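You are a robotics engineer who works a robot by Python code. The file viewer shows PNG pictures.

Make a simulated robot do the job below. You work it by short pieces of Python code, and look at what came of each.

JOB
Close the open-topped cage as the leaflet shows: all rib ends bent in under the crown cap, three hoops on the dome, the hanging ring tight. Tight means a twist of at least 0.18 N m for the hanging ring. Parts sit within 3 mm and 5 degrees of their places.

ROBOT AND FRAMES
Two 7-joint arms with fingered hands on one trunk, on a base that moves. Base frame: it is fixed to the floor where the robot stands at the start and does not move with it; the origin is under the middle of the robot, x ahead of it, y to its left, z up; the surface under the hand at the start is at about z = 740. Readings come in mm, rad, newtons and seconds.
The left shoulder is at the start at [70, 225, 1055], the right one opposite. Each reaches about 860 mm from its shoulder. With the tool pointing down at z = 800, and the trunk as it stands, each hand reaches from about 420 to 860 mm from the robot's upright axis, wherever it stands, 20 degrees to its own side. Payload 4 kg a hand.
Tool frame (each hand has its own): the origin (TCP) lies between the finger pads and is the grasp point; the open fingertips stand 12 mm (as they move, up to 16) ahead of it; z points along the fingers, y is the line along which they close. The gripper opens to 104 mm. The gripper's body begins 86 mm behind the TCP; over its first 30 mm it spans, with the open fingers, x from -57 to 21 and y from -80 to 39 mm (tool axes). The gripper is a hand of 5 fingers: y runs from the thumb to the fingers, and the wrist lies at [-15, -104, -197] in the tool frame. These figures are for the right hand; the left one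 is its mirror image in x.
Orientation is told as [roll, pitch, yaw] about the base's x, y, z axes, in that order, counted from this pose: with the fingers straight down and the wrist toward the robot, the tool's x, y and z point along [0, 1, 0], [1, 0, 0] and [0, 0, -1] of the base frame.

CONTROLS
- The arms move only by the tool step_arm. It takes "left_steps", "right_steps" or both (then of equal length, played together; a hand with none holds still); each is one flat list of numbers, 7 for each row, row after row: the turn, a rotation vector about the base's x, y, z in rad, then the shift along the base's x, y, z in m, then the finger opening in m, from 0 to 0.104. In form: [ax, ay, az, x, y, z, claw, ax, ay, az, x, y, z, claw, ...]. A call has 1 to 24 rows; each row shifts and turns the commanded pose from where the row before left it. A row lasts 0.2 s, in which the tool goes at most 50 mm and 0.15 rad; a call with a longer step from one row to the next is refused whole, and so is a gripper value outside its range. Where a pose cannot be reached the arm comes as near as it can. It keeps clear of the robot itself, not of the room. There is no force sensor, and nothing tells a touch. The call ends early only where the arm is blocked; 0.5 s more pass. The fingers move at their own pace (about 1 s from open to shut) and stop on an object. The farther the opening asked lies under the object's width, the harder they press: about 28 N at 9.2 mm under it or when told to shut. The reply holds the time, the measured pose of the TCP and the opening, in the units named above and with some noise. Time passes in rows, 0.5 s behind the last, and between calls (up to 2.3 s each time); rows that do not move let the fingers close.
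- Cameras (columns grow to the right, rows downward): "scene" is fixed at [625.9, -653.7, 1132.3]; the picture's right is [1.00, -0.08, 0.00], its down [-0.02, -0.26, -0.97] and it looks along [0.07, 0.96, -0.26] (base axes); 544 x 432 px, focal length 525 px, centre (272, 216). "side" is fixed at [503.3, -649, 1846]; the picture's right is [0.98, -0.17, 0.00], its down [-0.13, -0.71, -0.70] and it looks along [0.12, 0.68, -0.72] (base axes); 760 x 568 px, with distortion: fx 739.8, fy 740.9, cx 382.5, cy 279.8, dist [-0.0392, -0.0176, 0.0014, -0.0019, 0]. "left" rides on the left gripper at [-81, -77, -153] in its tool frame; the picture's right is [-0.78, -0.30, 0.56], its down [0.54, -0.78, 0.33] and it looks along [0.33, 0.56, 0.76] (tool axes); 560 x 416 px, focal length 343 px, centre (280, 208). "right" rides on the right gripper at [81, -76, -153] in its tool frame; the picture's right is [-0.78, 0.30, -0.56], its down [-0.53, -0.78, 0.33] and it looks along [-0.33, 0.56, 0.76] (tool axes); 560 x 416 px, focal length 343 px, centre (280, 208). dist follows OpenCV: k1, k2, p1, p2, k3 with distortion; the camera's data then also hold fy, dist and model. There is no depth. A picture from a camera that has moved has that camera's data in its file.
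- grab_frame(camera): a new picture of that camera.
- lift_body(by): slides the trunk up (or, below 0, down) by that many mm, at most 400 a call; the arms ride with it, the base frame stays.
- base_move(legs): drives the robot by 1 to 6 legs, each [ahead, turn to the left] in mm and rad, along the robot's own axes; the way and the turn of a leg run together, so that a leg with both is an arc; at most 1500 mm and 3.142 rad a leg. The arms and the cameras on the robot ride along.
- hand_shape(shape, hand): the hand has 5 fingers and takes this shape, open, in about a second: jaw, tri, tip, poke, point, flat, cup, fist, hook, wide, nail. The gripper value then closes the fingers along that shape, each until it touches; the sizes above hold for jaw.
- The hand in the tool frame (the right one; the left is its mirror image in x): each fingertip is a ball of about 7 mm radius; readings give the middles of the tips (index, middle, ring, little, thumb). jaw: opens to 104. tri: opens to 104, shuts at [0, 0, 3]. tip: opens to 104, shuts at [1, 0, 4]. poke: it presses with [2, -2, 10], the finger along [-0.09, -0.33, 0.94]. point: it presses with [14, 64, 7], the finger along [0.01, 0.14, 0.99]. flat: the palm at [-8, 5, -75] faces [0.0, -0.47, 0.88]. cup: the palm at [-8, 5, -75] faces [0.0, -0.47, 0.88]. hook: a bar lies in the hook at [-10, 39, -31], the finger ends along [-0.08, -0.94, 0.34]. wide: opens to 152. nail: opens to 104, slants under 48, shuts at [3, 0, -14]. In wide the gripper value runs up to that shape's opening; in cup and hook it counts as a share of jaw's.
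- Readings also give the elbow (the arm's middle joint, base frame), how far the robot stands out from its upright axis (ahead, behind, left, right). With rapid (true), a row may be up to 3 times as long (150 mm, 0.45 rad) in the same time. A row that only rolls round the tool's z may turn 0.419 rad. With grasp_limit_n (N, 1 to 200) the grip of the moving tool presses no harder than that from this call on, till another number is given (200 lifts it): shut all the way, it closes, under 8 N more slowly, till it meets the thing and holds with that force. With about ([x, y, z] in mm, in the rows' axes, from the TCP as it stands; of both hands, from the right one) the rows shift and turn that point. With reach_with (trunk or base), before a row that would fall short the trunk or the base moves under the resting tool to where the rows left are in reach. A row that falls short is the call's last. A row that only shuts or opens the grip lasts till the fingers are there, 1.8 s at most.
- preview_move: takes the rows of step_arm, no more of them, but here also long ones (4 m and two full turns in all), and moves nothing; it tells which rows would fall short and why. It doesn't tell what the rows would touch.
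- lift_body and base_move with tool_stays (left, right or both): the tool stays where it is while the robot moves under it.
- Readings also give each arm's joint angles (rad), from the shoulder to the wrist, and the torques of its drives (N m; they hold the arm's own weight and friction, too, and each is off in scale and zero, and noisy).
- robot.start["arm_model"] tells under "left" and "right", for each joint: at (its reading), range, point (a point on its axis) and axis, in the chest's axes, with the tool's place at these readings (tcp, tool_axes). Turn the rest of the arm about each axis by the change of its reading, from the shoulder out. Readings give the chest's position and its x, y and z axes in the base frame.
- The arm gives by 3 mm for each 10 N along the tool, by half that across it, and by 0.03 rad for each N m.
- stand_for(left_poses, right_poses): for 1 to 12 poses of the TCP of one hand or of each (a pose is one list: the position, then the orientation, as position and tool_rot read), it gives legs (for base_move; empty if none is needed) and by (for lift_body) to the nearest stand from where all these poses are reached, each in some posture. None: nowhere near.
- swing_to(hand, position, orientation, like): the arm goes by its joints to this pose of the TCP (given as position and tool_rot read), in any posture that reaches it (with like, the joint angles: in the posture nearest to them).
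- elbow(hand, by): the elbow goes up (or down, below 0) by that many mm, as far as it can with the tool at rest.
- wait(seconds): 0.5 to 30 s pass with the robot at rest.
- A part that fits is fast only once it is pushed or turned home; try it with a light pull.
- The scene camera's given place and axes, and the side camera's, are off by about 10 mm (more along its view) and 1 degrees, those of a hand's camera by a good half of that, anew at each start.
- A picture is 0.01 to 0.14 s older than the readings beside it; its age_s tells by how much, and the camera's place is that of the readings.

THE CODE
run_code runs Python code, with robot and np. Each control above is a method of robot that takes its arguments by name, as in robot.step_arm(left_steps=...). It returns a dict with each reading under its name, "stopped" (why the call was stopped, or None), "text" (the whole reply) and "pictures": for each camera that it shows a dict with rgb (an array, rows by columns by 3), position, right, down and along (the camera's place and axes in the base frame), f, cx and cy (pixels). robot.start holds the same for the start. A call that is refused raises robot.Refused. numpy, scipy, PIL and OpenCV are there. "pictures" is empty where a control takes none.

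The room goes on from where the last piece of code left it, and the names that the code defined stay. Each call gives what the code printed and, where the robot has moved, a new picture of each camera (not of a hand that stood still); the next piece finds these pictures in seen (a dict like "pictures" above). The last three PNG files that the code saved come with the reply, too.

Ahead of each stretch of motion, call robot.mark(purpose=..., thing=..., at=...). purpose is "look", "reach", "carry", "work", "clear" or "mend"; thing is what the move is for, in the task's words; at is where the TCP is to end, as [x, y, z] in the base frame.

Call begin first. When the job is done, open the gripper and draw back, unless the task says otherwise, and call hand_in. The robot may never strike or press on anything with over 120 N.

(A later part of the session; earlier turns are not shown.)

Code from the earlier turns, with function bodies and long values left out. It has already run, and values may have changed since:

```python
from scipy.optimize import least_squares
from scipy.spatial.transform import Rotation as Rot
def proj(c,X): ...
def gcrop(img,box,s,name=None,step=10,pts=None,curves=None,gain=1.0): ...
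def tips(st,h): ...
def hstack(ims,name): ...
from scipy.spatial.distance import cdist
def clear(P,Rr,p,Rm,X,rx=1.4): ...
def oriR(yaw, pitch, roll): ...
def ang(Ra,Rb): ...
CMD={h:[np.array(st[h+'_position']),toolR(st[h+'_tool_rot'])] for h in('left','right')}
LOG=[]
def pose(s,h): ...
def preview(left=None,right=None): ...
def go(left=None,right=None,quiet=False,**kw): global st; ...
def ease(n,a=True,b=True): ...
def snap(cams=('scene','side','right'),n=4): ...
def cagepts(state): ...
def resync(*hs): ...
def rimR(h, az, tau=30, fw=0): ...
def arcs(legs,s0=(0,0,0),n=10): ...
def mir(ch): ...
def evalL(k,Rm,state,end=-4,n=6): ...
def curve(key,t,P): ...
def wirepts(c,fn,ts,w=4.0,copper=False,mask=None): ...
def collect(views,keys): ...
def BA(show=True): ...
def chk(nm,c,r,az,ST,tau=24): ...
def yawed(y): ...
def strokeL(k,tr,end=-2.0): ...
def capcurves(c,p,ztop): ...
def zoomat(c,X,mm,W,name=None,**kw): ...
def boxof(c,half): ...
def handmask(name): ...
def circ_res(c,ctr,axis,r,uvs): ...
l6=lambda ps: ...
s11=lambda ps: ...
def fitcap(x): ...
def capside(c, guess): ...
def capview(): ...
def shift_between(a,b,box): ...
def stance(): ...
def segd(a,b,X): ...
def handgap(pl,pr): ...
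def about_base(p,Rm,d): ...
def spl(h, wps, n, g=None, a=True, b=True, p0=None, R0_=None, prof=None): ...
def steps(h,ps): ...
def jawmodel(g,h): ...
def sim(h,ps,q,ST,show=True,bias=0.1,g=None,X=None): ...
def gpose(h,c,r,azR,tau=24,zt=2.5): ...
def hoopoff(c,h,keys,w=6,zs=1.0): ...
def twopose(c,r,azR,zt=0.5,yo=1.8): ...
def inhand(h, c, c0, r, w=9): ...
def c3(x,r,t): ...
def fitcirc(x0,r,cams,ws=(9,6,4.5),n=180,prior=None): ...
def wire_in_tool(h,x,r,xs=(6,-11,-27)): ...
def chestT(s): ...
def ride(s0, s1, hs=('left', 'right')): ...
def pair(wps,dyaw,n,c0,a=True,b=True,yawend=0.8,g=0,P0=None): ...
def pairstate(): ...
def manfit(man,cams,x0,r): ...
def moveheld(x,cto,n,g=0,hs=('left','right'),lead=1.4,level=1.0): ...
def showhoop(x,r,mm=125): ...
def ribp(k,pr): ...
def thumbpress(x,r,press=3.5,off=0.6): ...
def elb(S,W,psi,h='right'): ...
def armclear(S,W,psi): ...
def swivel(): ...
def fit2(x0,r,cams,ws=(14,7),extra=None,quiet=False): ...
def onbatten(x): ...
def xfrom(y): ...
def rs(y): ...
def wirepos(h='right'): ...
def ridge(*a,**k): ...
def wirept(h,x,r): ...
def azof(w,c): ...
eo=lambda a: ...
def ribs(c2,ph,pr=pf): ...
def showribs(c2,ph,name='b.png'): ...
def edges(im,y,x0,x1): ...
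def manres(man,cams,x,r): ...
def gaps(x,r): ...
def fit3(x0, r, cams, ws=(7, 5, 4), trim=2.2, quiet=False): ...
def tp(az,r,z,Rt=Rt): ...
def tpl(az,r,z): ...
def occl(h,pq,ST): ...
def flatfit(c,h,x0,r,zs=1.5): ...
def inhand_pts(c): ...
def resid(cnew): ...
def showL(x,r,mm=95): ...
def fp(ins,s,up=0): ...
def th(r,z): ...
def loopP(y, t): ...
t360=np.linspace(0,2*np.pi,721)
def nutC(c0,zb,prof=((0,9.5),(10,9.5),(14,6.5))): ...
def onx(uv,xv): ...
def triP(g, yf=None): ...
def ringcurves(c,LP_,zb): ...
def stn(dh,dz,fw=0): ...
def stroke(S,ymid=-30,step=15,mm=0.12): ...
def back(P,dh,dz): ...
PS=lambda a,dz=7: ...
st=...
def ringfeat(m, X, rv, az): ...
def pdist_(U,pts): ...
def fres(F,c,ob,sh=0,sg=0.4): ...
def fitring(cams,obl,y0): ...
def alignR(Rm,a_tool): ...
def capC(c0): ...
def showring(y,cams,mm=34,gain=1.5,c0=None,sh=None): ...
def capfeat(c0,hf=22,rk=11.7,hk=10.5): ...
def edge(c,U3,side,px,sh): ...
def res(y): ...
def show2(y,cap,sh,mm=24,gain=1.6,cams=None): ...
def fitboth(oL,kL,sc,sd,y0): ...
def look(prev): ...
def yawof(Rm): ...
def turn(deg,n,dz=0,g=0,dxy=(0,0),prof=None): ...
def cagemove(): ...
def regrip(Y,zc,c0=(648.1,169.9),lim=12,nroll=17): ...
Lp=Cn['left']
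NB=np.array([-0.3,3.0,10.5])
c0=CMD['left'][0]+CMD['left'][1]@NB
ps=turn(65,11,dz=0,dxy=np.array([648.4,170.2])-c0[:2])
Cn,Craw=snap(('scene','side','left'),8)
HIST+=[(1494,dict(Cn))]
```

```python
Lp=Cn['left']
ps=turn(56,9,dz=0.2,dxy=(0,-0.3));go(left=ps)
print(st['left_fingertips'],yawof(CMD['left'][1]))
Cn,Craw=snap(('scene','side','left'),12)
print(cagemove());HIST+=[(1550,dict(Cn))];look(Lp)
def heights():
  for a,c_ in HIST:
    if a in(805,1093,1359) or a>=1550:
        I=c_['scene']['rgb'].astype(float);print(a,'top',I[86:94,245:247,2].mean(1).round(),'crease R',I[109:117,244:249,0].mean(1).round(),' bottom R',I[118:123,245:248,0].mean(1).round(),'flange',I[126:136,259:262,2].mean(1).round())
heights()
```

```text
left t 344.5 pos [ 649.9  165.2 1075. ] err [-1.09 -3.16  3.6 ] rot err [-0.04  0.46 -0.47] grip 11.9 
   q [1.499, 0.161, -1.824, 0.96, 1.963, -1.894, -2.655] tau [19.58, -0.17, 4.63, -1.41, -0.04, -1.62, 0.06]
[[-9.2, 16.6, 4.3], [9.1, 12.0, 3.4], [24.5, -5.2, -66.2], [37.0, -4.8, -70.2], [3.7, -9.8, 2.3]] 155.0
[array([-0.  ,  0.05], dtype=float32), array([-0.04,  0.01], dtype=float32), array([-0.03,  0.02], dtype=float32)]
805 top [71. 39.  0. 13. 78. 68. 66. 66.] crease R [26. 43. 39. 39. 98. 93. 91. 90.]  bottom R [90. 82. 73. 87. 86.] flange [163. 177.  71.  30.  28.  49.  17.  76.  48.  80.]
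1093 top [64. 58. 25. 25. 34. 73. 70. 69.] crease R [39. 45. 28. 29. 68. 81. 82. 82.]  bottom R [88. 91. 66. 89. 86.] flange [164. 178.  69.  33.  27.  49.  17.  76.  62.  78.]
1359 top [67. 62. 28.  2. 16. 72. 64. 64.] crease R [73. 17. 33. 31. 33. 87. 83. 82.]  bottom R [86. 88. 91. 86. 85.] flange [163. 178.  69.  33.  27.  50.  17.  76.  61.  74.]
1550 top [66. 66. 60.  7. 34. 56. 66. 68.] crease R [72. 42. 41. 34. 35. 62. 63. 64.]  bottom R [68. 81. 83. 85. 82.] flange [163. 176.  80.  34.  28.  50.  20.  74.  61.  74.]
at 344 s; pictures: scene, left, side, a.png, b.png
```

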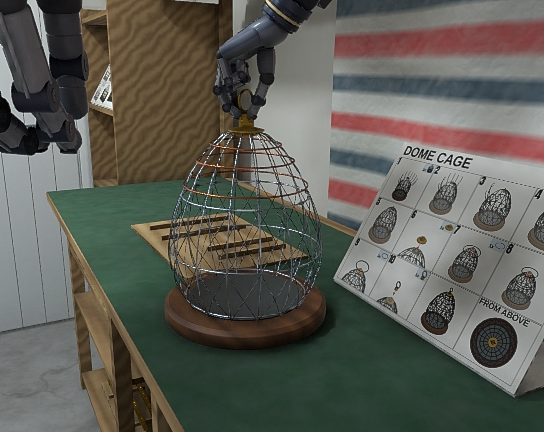

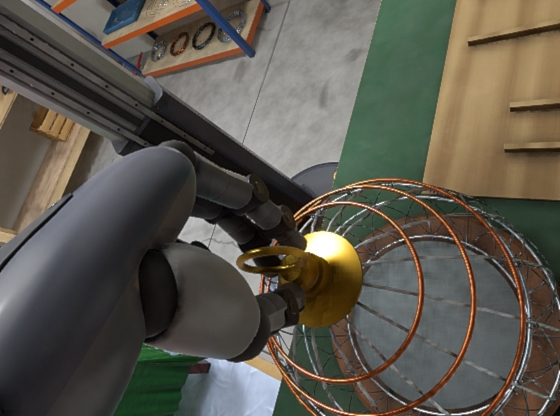

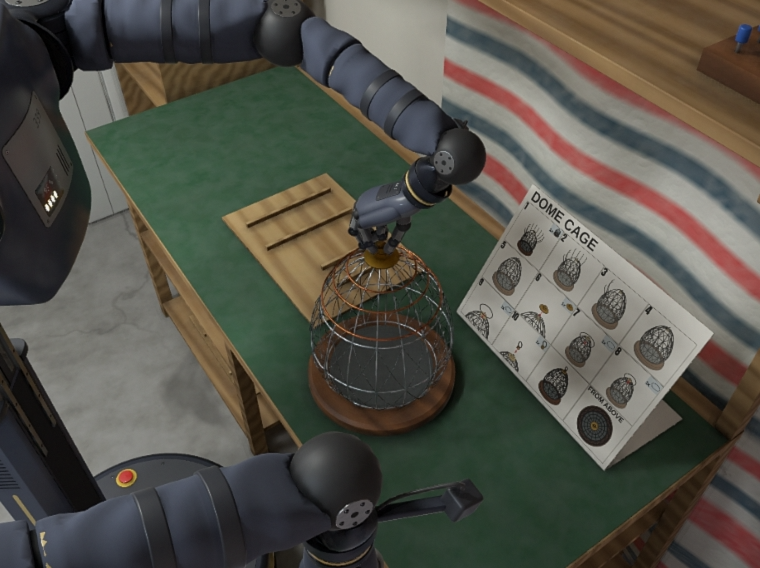

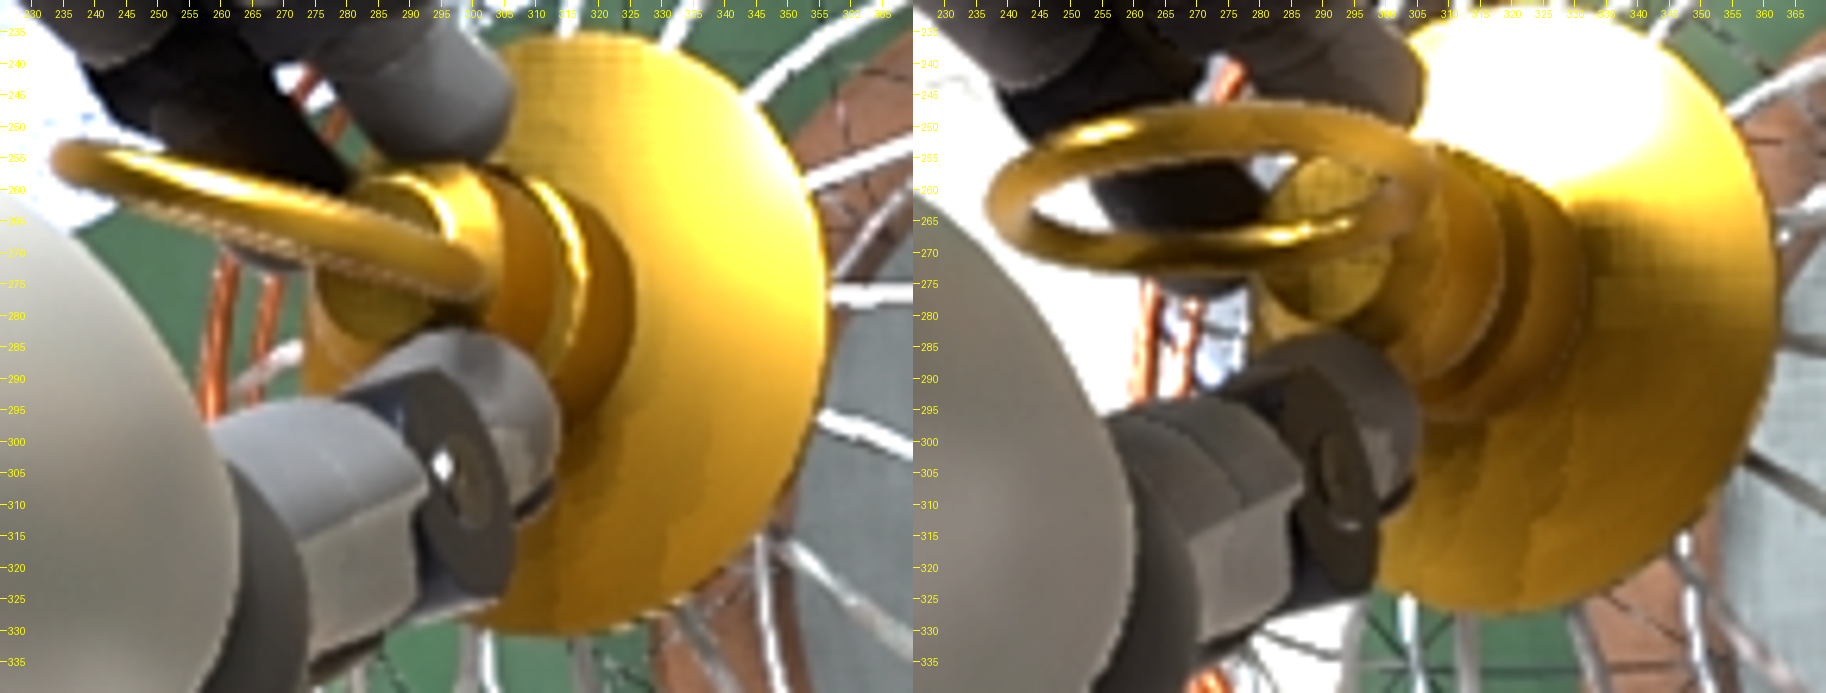

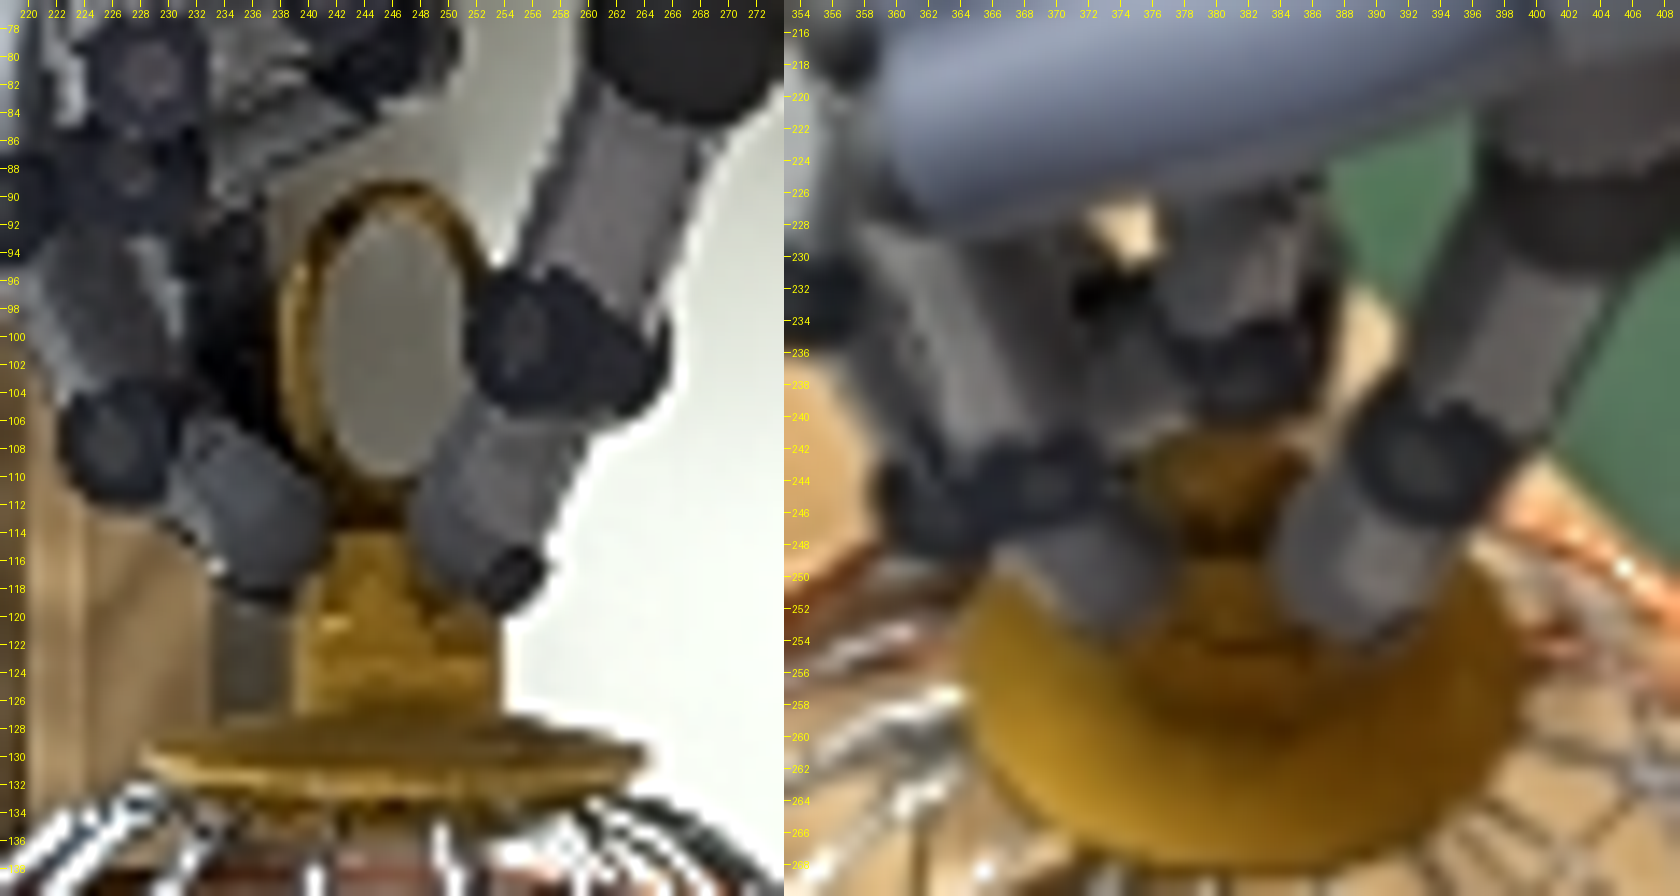

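```python
AM=robot.start['arm_model']['left']
def chain(s_):
    q=np.array(s_['left_joint angles'])-np.array(AM['at']);A=np.array(s_['chest axes']).T;cp=np.array(s_['chest position'])
    Rm=np.eye(3);t=np.zeros(3);P=[];Ax=[];Rs=[]
    for j in range(7):
        p=Rm@np.array(AM['point'][j])+t;a=Rm@np.array(AM['axis'][j]);Rj=Rot.from_rotvec(a/np.linalg.norm(a)*q[j]).as_matrix()
        Rm=Rj@Rm;t=Rj@(t-p)+p;P.append(cp+A@p);Ax.append(A@a);Rs.append(A@Rm)
    return np.array(P)/1000,np.array(Ax),Rs,(cp+A@(Rm@np.array(AM['tcp'])+t))/1000
def Yg(s_):
    P,Ax,Rs,_=chain(s_);Y=np.zeros((7,28));z=np.array([0,0,9.81])
    for j in range(7):
        for k in range(j,7):
            Y[j,4*k]=Ax[j]@np.cross(P[k]-P[j],z)
            for i in range(3):Y[j,4*k+1+i]=Ax[j]@np.cross(Rs[k][:,i],z)*0.1
    return Y
seen_=set();D=[]
for s_ in LOG:
    k=tuple(np.round(s_['left_joint angles'],2))
    if k in seen_ or 'left_joint torques' not in s_:continue
    seen_.add(k);D.append(s_)
free=[s_ for s_ in D if s_['time']<246]
Ys=np.array([Yg(s_) for s_ in free]);Ts=np.array([s_['left_joint torques'] for s_ in free]);print(len(free))
sg=np.array([.6,.6,.4,.4,.15,.15,.03])
def res(x):return np.r_[(((Ys@x[:28])*(1+x[28:35])+x[35:42]-Ts)/sg).ravel(),x[:28]/5,x[28:35]/0.05,x[35:42]/(sg*2)]
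s=least_squares(res,np.zeros(42),loss='cauchy');GP=s.x
r_=(Ys@GP[:28])*(1+GP[28:35])+GP[35:42]-Ts;SG=1.48*np.median(np.abs(r_),0);print('sigma',SG.round(3),'scale',GP[28:35].round(2),'zero',GP[35:].round(2))
def wrench(s_,tau=None):
    P,Ax,Rs,tcp=chain(s_);X=tcp+np.array([0,0,-0.004])
    r=((np.array(s_['left_joint torques'] if tau is None else tau)-GP[35:42])/(1+GP[28:35])-Yg(s_)@GP[:28])
    J=np.c_[np.cross(Ax,X-P),Ax];W=np.diag(1/SG);pr=np.diag([.1,.1,.1,12,12,0.5])
    H=J.T@W@W@J+pr@pr;w=np.linalg.solve(H,J.T@W@W@r);return w,np.sqrt(np.diag(np.linalg.inv(H)))
for s_ in LOG:
    if s_['time']>245:
        w,e=wrench(s_);print(s_['time'],round(np.degrees(s_['left_tool_rot'][2])),'F',w[:3].round(1),'Tz',w[5].round(2),'+-',e[5].round(2))
```

```text
74
sigma [0.59 0.52 0.27 0.35 0.09 0.14 0.04] scale [-0.   -0.   -0.05  0.21 -0.    0.02  0.  ] zero [ 0.87 -0.47  0.15 -0.2   0.01  0.09  0.02]
245.1 50 F [-0.3 -0.1  0.6] Tz -0.0 +- 0.07
246.3 50 F [ 0.4 -0.4  0.5] Tz -0.01 +- 0.07
247.1 50 F [ 0.4 -0.1  0.1] Tz 0.01 +- 0.07
247.8 50 F [ 0.9 -0.8 -1.3] Tz -0.04 +- 0.07
250.6 -30 F [0.  1.6 0.9] Tz -0.03 +- 0.07
253.8 -115 F [ 0.9  2.2 -0.2] Tz 0.03 +- 0.07
257.2 155 F [ 1.5 -0.2  3.2] Tz -0.03 +- 0.07
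262.4 78 F [-0.3 -0.5  1.4] Tz 0.06 +- 0.07
264.6 78 F [ 0.5 -1.   1.1] Tz 0.0 +- 0.07
269.7 -62 F [ 0.  -0.2  1.1] Tz -0.01 +- 0.08
274.6 155 F [1.9 0.4 3.7] Tz -0.1 +- 0.06
282.5 62 F [-1.6 -2.4  2.4] Tz 0.02 +- 0.07
287.3 -71 F [-1.1  0.   2.3] Tz 0.01 +- 0.08
291.9 155 F [-0.9 -0.9  2.6] Tz -0.07 +- 0.06
300.1 83 F [ 1.1 -1.9  1.7] Tz -0.02 +- 0.07
305.2 -57 F [-1.3 -3.1 -0. ] Tz -0.04 +- 0.07
307.6 -112 F [-1.7  0.7  2.7] Tz 0.05 +- 0.07
309.6 -157 F [-1.6  0.6  2.8] Tz -0.12 +- 0.07
311.6 155 F [-0.8  1.5  3.2] Tz -0.14 +- 0.06
319.2 61 F [0.9 0.1 1.5] Tz -0.01 +- 0.07
322.0 -9 F [ 1.  -3.4  2.2] Tz -0.14 +- 0.07
325.0 -89 F [-3.1 -1.1 -0.4] Tz -0.1 +- 0.07
327.4 -149 F [-1.8 -1.5  1.3] Tz -0.04 +- 0.07
329.8 155 F [-0.7 -0.6 -0.2] Tz -0.04 +- 0.06
336.7 -14 F [ 0.2 -0.4  1.4] Tz 0.0 +- 0.07
339.6 -84 F [ 0.7 -3.  -0.5] Tz -0.04 +- 0.07
342.1 -149 F [-0.7 -2.7 -0.7] Tz -0.05 +- 0.07
344.5 155 F [-0.1  3.   0.7] Tz -0.15 +- 0.06
at 344 s; pictures: none, as the robot has not moved
```

```python
p,Rm=CMD['left'];y0=-205;Y=-54
AXc=np.array([648.5,170.8]);KB=np.array([-4.5,0,0.])   # stud axis in the tool frame for the key grip
R1=oriR(Y,0,0);pn=np.r_[AXc-(R1@KB)[:2],1090.5]
pc=np.r_[648.6,170.2,1078.];Rv=oriR(y0,0,0)
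ps=[(p+[0,0,0.5],Rm,52),(pc,Rv,52)]
fs=ease(19)
for i,f in enumerate(fs):ps.append((pc+(pn-pc)*np.array([max(0,(f-.7)/.3)]*2+[f]),oriR(y0+(Y-y0)*f,0,0),52 if f<0.9 else 24))
print(max(ang(ps[i][1],ps[i+1][1]) for i in range(len(ps)-1)))
ps=[(p+[0,0,0.5],Rm,52),(pc+[0,0,2],Rv,52)]+[(pc+[0,0,2],oriR(y0+(Y-20-y0)*f,0,0),52) for f in ease(9,True,False)]
ps+=[(pc+[0,0,2]+(pn-pc-[0,0,2])*f,oriR(Y-20+20*g_,0,0),g) for f,g_,g in((.4,.42,52),(.75,.78,40),(1,1,24))]
print(max(ang(ps[i][1],ps[i+1][1]) for i in range(len(ps)-1)),preview(left=ps))
LPs=np.r_[AXc,1091.9,16.07,np.radians(48)]
for a,b,g in ps[1:]:
    P_,r_=triP(g);print(round(clear(P_,r_,a+[0,0,2.5],b,loopP(LPs,t360),1.7),1),end=' ')
print()
for yw in(-54,-70,-80,-85,-90):
    Rk=oriR(yw,0,0);pk=np.r_[AXc-(Rk@KB)[:2],1093.2];P_,r_=triP(14);Wp=pk+P_@Rk.T;d=(cdist(Wp,loopP(LPs,t360)).min(1)-r_-1.7)
    print(yw,'index',d[P_[:,0]<-5].min().round(1),'middle',d[P_[:,0]>5].min().round(1),'thumb',d[np.abs(P_[:,0])<1].min().round(1))
```

```text
10.886741705477844
19.88058677278356 every row is in reach
20.8 19.4 17.5 15.3 13.3 11.2 9.8 10.9 14.4 18.4 19.5 15.8 10.2 
-54 index 6.8 middle 9.0 thumb 6.3
-70 index 3.0 middle 12.9 thumb 2.4
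-80 index 0.5 middle 14.8 thumb -0.2
-85 index -0.8 middle 15.2 thumb -1.5
-90 index -2.1 middle 14.9 thumb -2.8
at 344 s; pictures: scene, side
```

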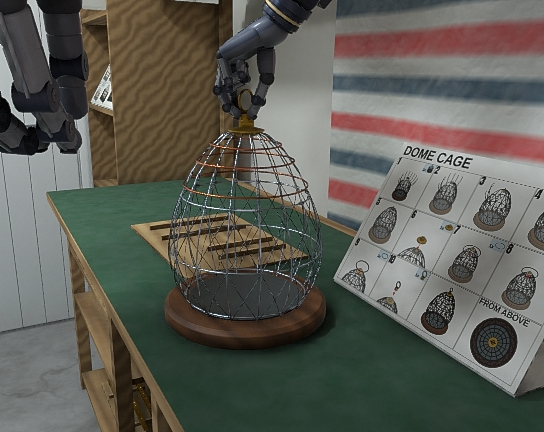

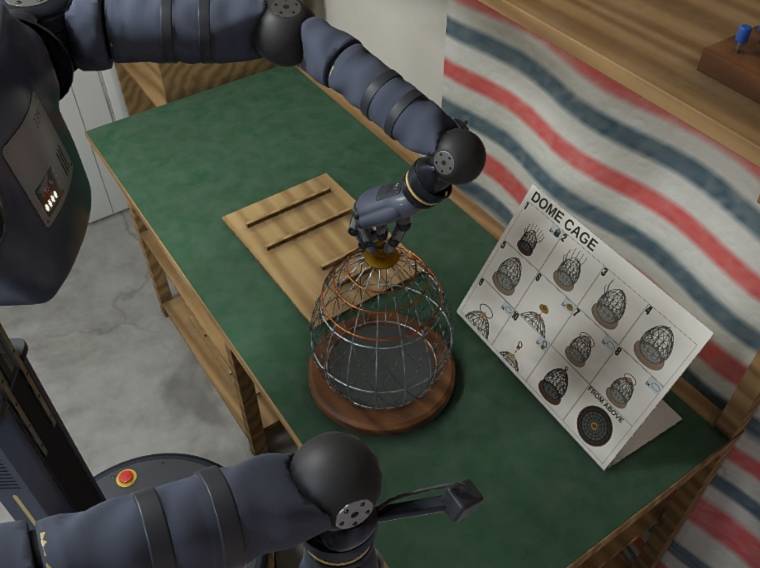

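```python
robot.mark(purpose='reach',thing='hanging ring',at=(pn+[0,0,2.5]).round(1).tolist())
ps[-1]=(ps[-1][0],ps[-1][1],24);ps.append((ps[-1][0],ps[-1][1],14))
go(left=ps,grasp_limit_n=200)
w,e=wrench(st);print(st['left_fingertips'],'F',w[:3].round(1),'Tz',w[5].round(2))
Cn,Craw=snap(('scene','side','left'),8);print(cagemove())
def look2(prev):
    hstack([gcrop(c_['rgb'],(235,215,395,345),5.6,None,step=10,gain=1.5) for c_ in(prev,Cn['left'])],'a.png')
    hstack([gcrop(Cn['scene']['rgb'],(218,70,274,140),13,None,step=2,gain=1.5),gcrop(Cn['side']['rgb'],(353,210,409,270),15,None,step=2,gain=1.7)],'b.png')
look2(Lp)
pa,Ra=pose(st,'left')
gcrop(Cn['left']['rgb'],(235,215,395,345),7,'c.png',step=10,gain=1.5,curves=[proj(Cn['left'],loopP(LPs,t360[::15]))],pts=proj(Cn['left'],tips(st,'left')[[0,1,4]]))
```

```text
left t 350.1 pos [ 651.1  172.7 1092.5] err [-1.04 -0.75  2.  ] rot err [-0.52 -0.16 -0.26] grip 12.7 
   q [1.754, 0.768, -2.1, 1.89, 1.262, -0.534, 0.485] tau [16.24, -1.32, 7.09, -0.75, -0.07, 0.93, 0.03]
[[-7.5, 13.6, 3.8], [9.0, 13.1, 3.9], [24.5, -7.0, -55.3], [36.3, -8.3, -62.1], [0.2, -14.2, 2.4]] F [ 0.6 -0.4 -1.1] Tz 0.03
[array([-0.01,  0.08], dtype=float32), array([-0.01,  0.02], dtype=float32), array([-0.  ,  0.02], dtype=float32)]
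at 350 s; pictures: scene, left, side, a.png, b.png, c.png
```

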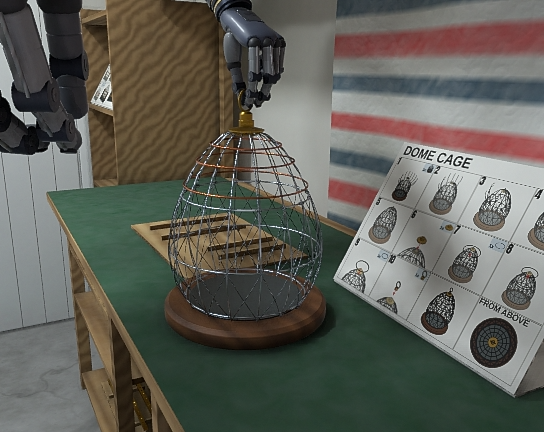

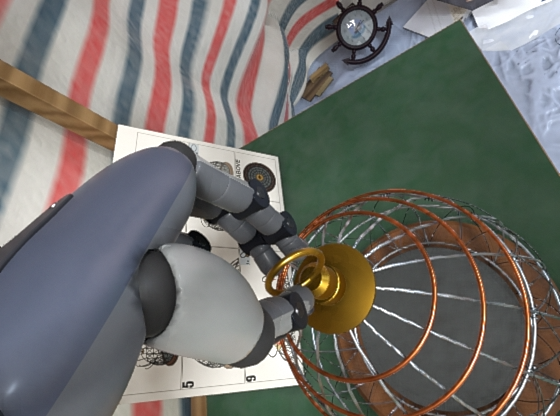

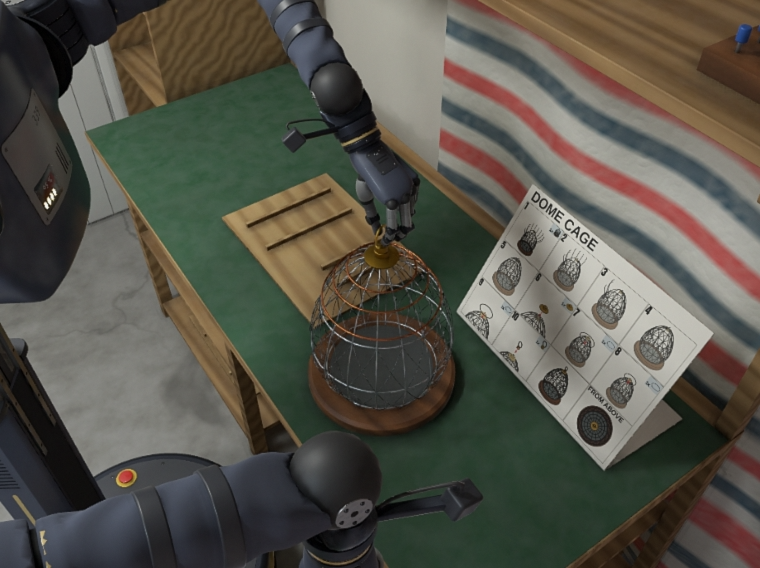

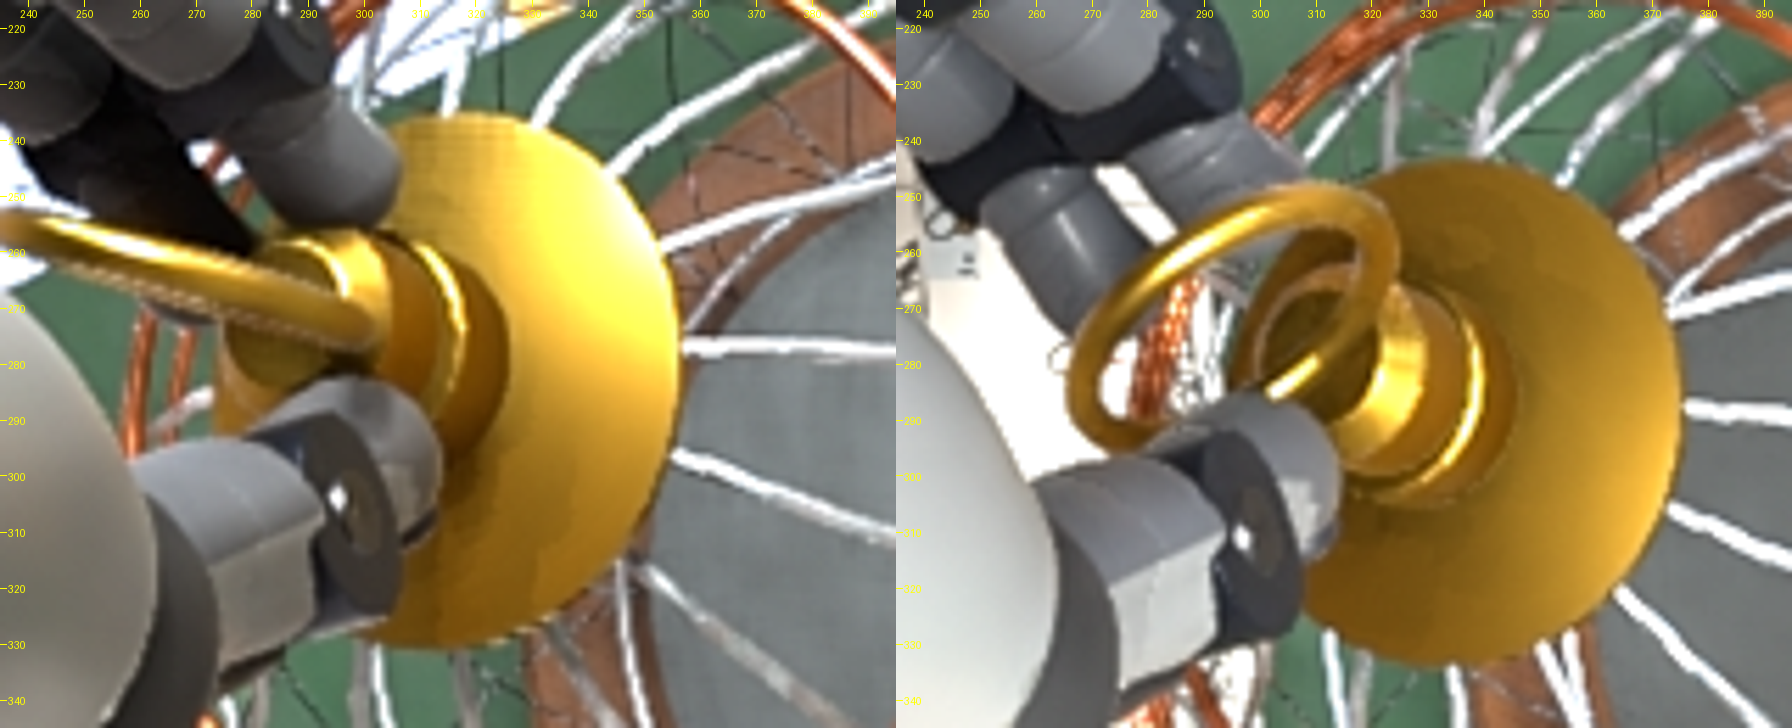

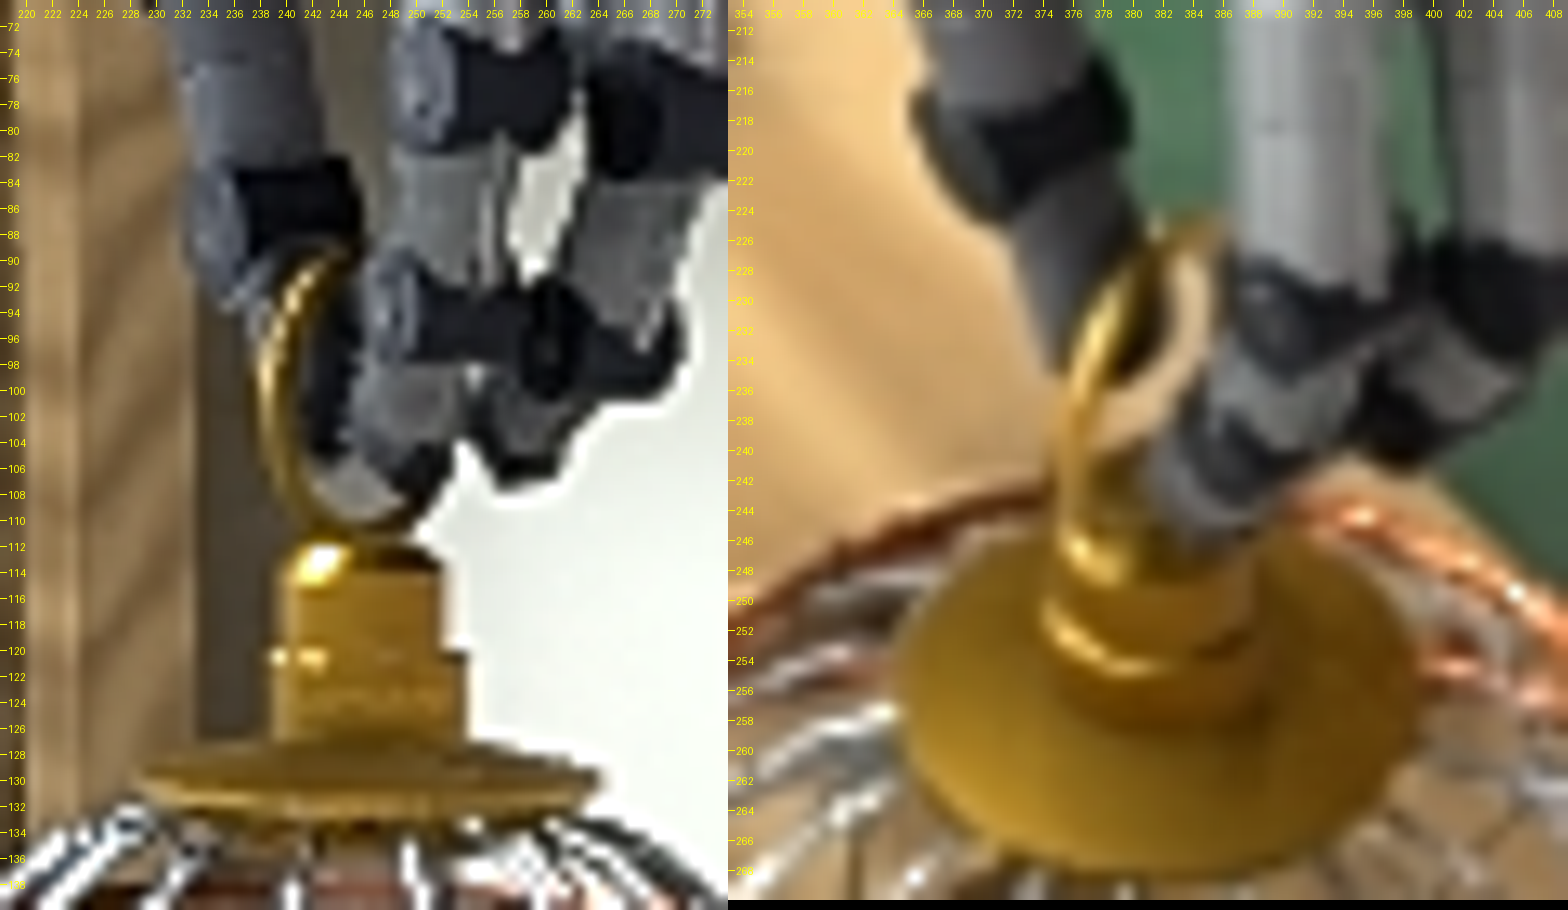

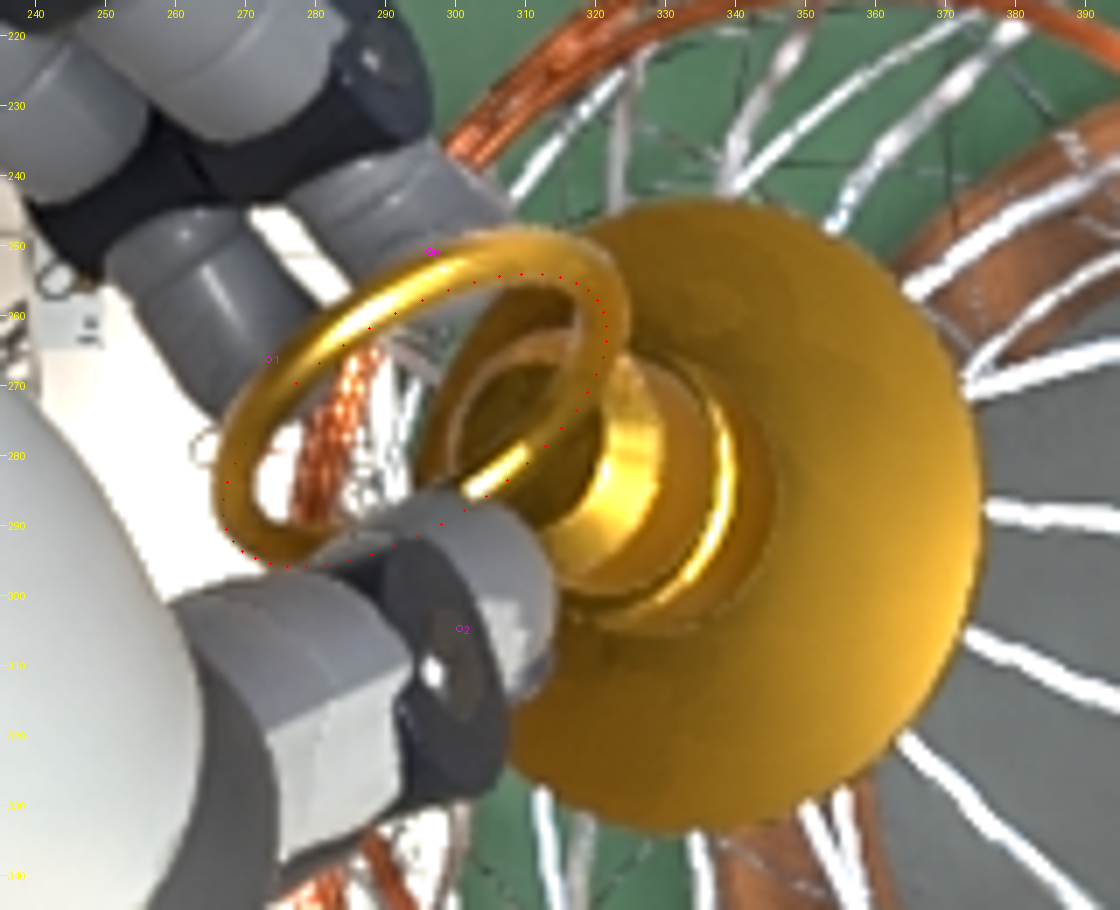

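```python
robot.mark(purpose='work',thing='hanging ring',at=[652.5,169.5,1093])
Lp=Cn['left'];NB=np.array([-4.2,0.3,1.0]);Ckey=dict(Cn)
ps=turn(48,9,g=14);go(left=ps)
w,e=wrench(st);print(st['left_fingertips'],yawof(CMD['left'][1]),'F',w[:3].round(1),'Tz',w[5].round(2))
Cn,Craw=snap(('scene','side','left'),8);print(cagemove());look2(Lp)
def loopaz(c,x0=None):
    pass
```

```text
left t 352.4 pos [ 652.2  168.8 1092.9] err [-0.89 -1.35  2.4 ] rot err [-0.41  0.26  0.24] grip 14.0 
   q [1.527, 0.696, -1.785, 1.524, 2.133, -0.934, -1.079] tau [17.73, -0.41, 6.8, 0.85, 0.43, 0.1, -0.01]
[[-9.5, 15.7, 4.8], [8.1, 14.5, 4.2], [24.5, -7.0, -55.3], [36.3, -8.3, -62.1], [-2.4, -16.2, 4.4]] -102.0 F [-1.   1.  -1.1] Tz -0.08
[array([-0.01,  0.08], dtype=float32), array([0.  , 0.01], dtype=float32), array([-0.03,  0.01], dtype=float32)]
at 353 s; pictures: scene, left, side, a.png, b.png
```

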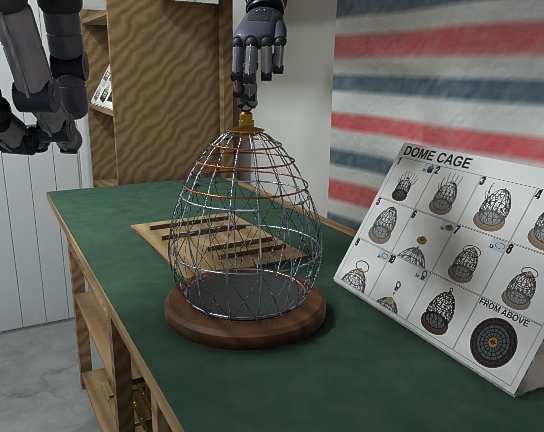

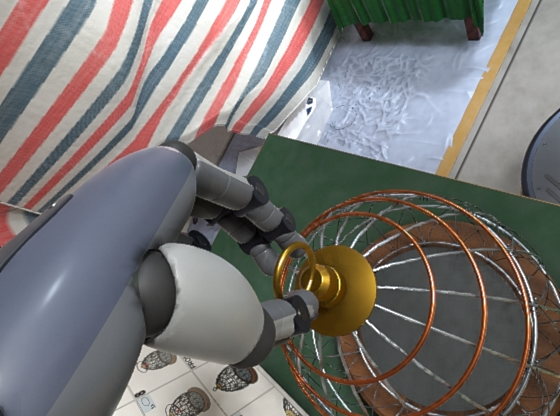

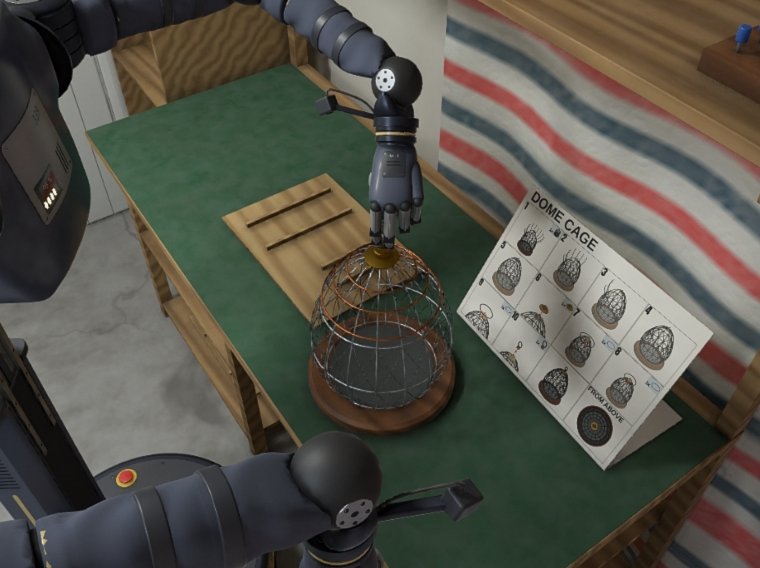

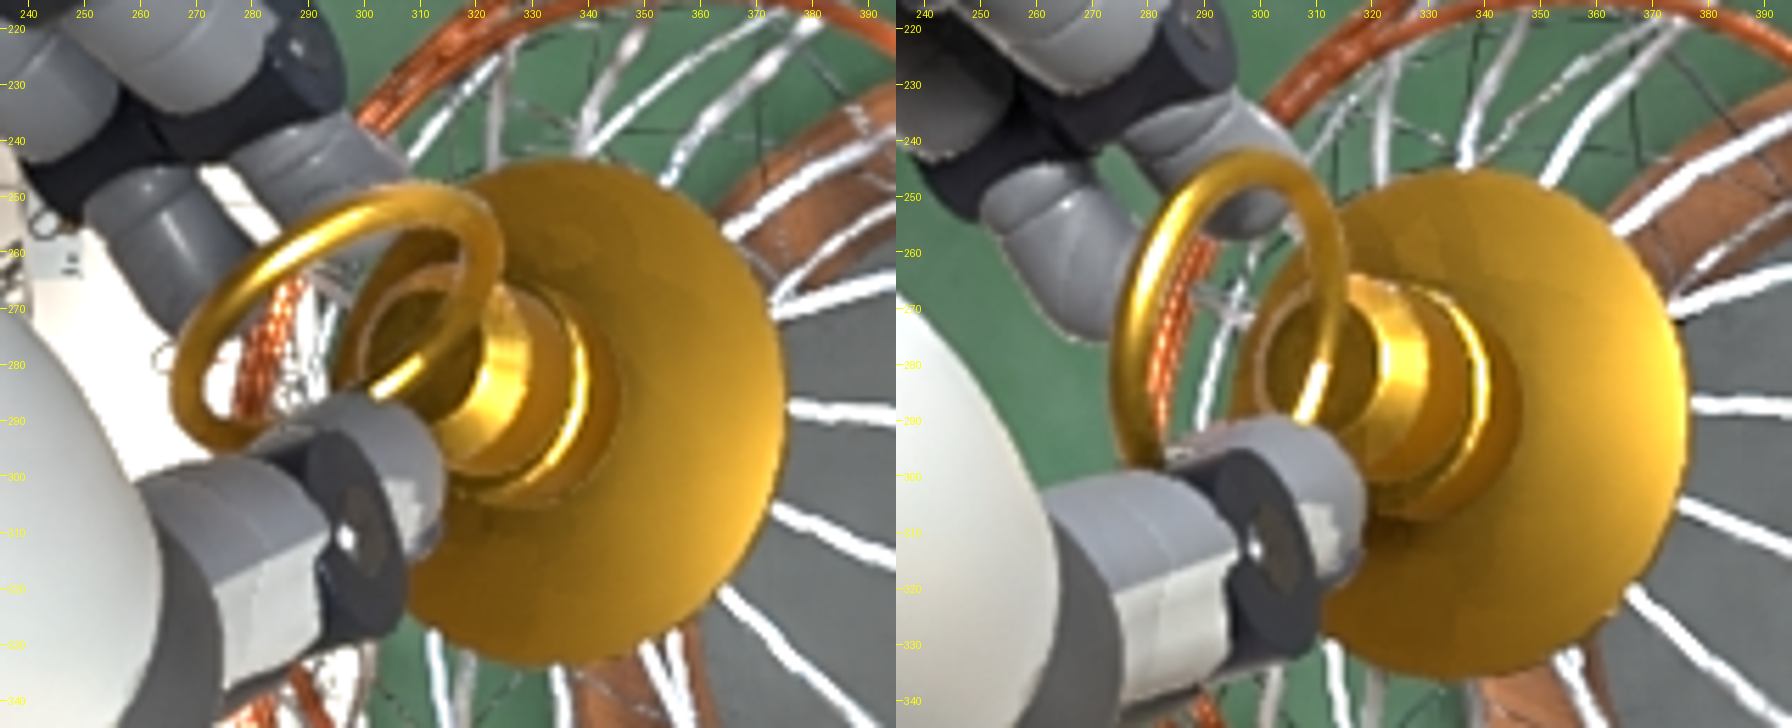

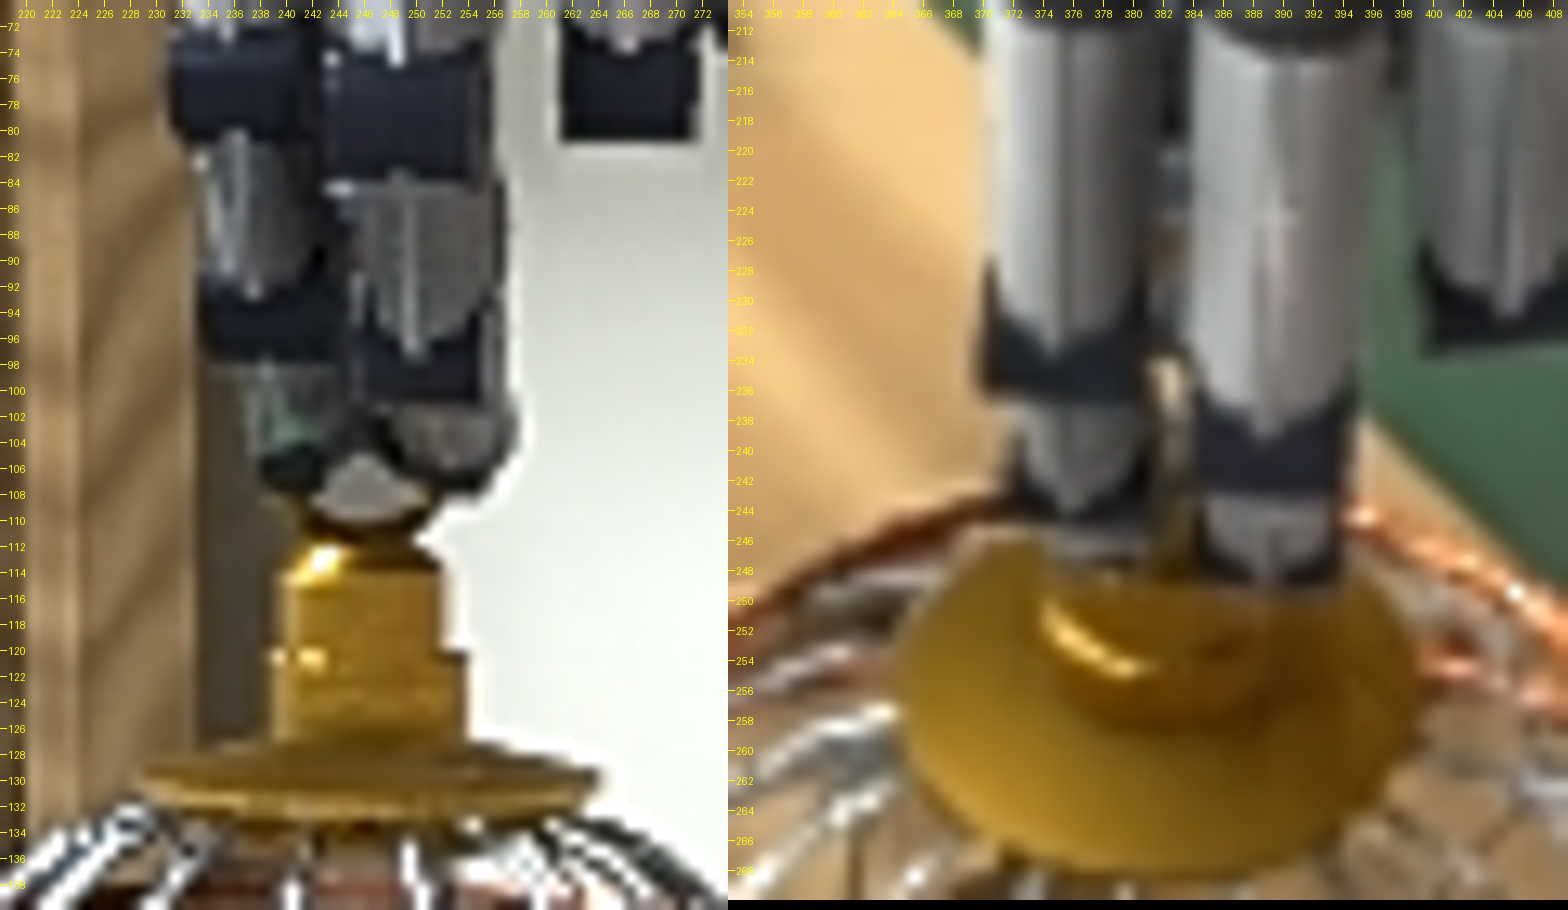

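```python
def fitloop(c,s_,pts,az0):
    def res(y):return np.r_[pdist_(proj(c,loopP(np.r_[y[:2],1091.9+y[3],16.07,y[2]],t360)),np.array(pts,float))/.4,y[3]/1.]
    y=least_squares(res,[648.3,170,np.radians(az0),0],x_scale=[1,1,.05,1]).x;pa,Ra=pose(s_,'left')
    print('az',np.degrees(y[2]).round(1),'psi',round((yawof(Ra)-np.degrees(y[2]))%180,1),'centre',y[:2].round(1),'in tool',(Ra.T@(np.r_[y[:2],1091.9+y[3]]-pa)).round(1));return y
fitloop(Ckey['left'],LOG[-2],[(306.4,250.7),(285,262.3),(269.8,276.6),(268.6,286.4),(276,292.7),(318.9,255.2),(321,265),(306.4,282.5)],47)
fitloop(Cn['left'],st,[(298.2,245),(287.5,252.1),(279.1,268.6),(276.4,284.6),(279.1,296.3),(307.1,250.4),(312.1,266.8),(309.3,285)],40)
g=robot.grab_frame(camera='left');print([k for k in g if 'torq' in k],g.get('left_joint torques'),g['time'])
```

```text
az 48.6 psi 77.2 centre [649.5 169.2] in tool [-3.3  1.9  2.1]
az 40.1 psi 38.1 centre [649.3 168.5] in tool [-2.7  0.9  2.1]
Traceback (most recent call last):
  File "code210", line 7, in <module>
    g=robot.grab_frame(camera='left');print([k for k in g if 'torq' in k],g.get('left_joint torques'),g['time'])
                                                                                                      ~^^^^^^^^
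KeyError: 'time'
at 353 s; pictures: none, as the robot has not moved
```

```python
Lp=Cn['left']
ps=turn(15,4,g=7);go(left=ps)
w,e=wrench(st);print(st['left_fingertips'],yawof(CMD['left'][1]),'F',w[:3].round(1),'Tz',w[5].round(2))
Cn,Craw=snap(('scene','side','left'),8);print(cagemove());look2(Lp)
```

```text
left t 353.9 pos [ 654.2  166.9 1093.1] err [ 1.4  -2.19  2.6 ] rot err [-0.72  0.36  0.23] grip 9.7 
   q [1.51, 0.618, -1.752, 1.389, 2.22, -1.131, -1.36] tau [19.22, -0.77, 6.94, 1.38, 0.79, -0.76, 0.07]
[[-7.1, 11.0, 2.6], [9.5, 5.7, 0.9], [24.3, -5.6, -64.2], [36.8, -7.2, -70.0], [-9.5, -4.1, 0.2]] -117.0 F [-2.9  2.4  1.6] Tz -0.16
[array([-0.01,  0.08], dtype=float32), array([-0.  ,  0.02], dtype=float32), array([-0.  ,  0.03], dtype=float32)]
at 354 s; pictures: scene, left, side, a.png, b.png
```

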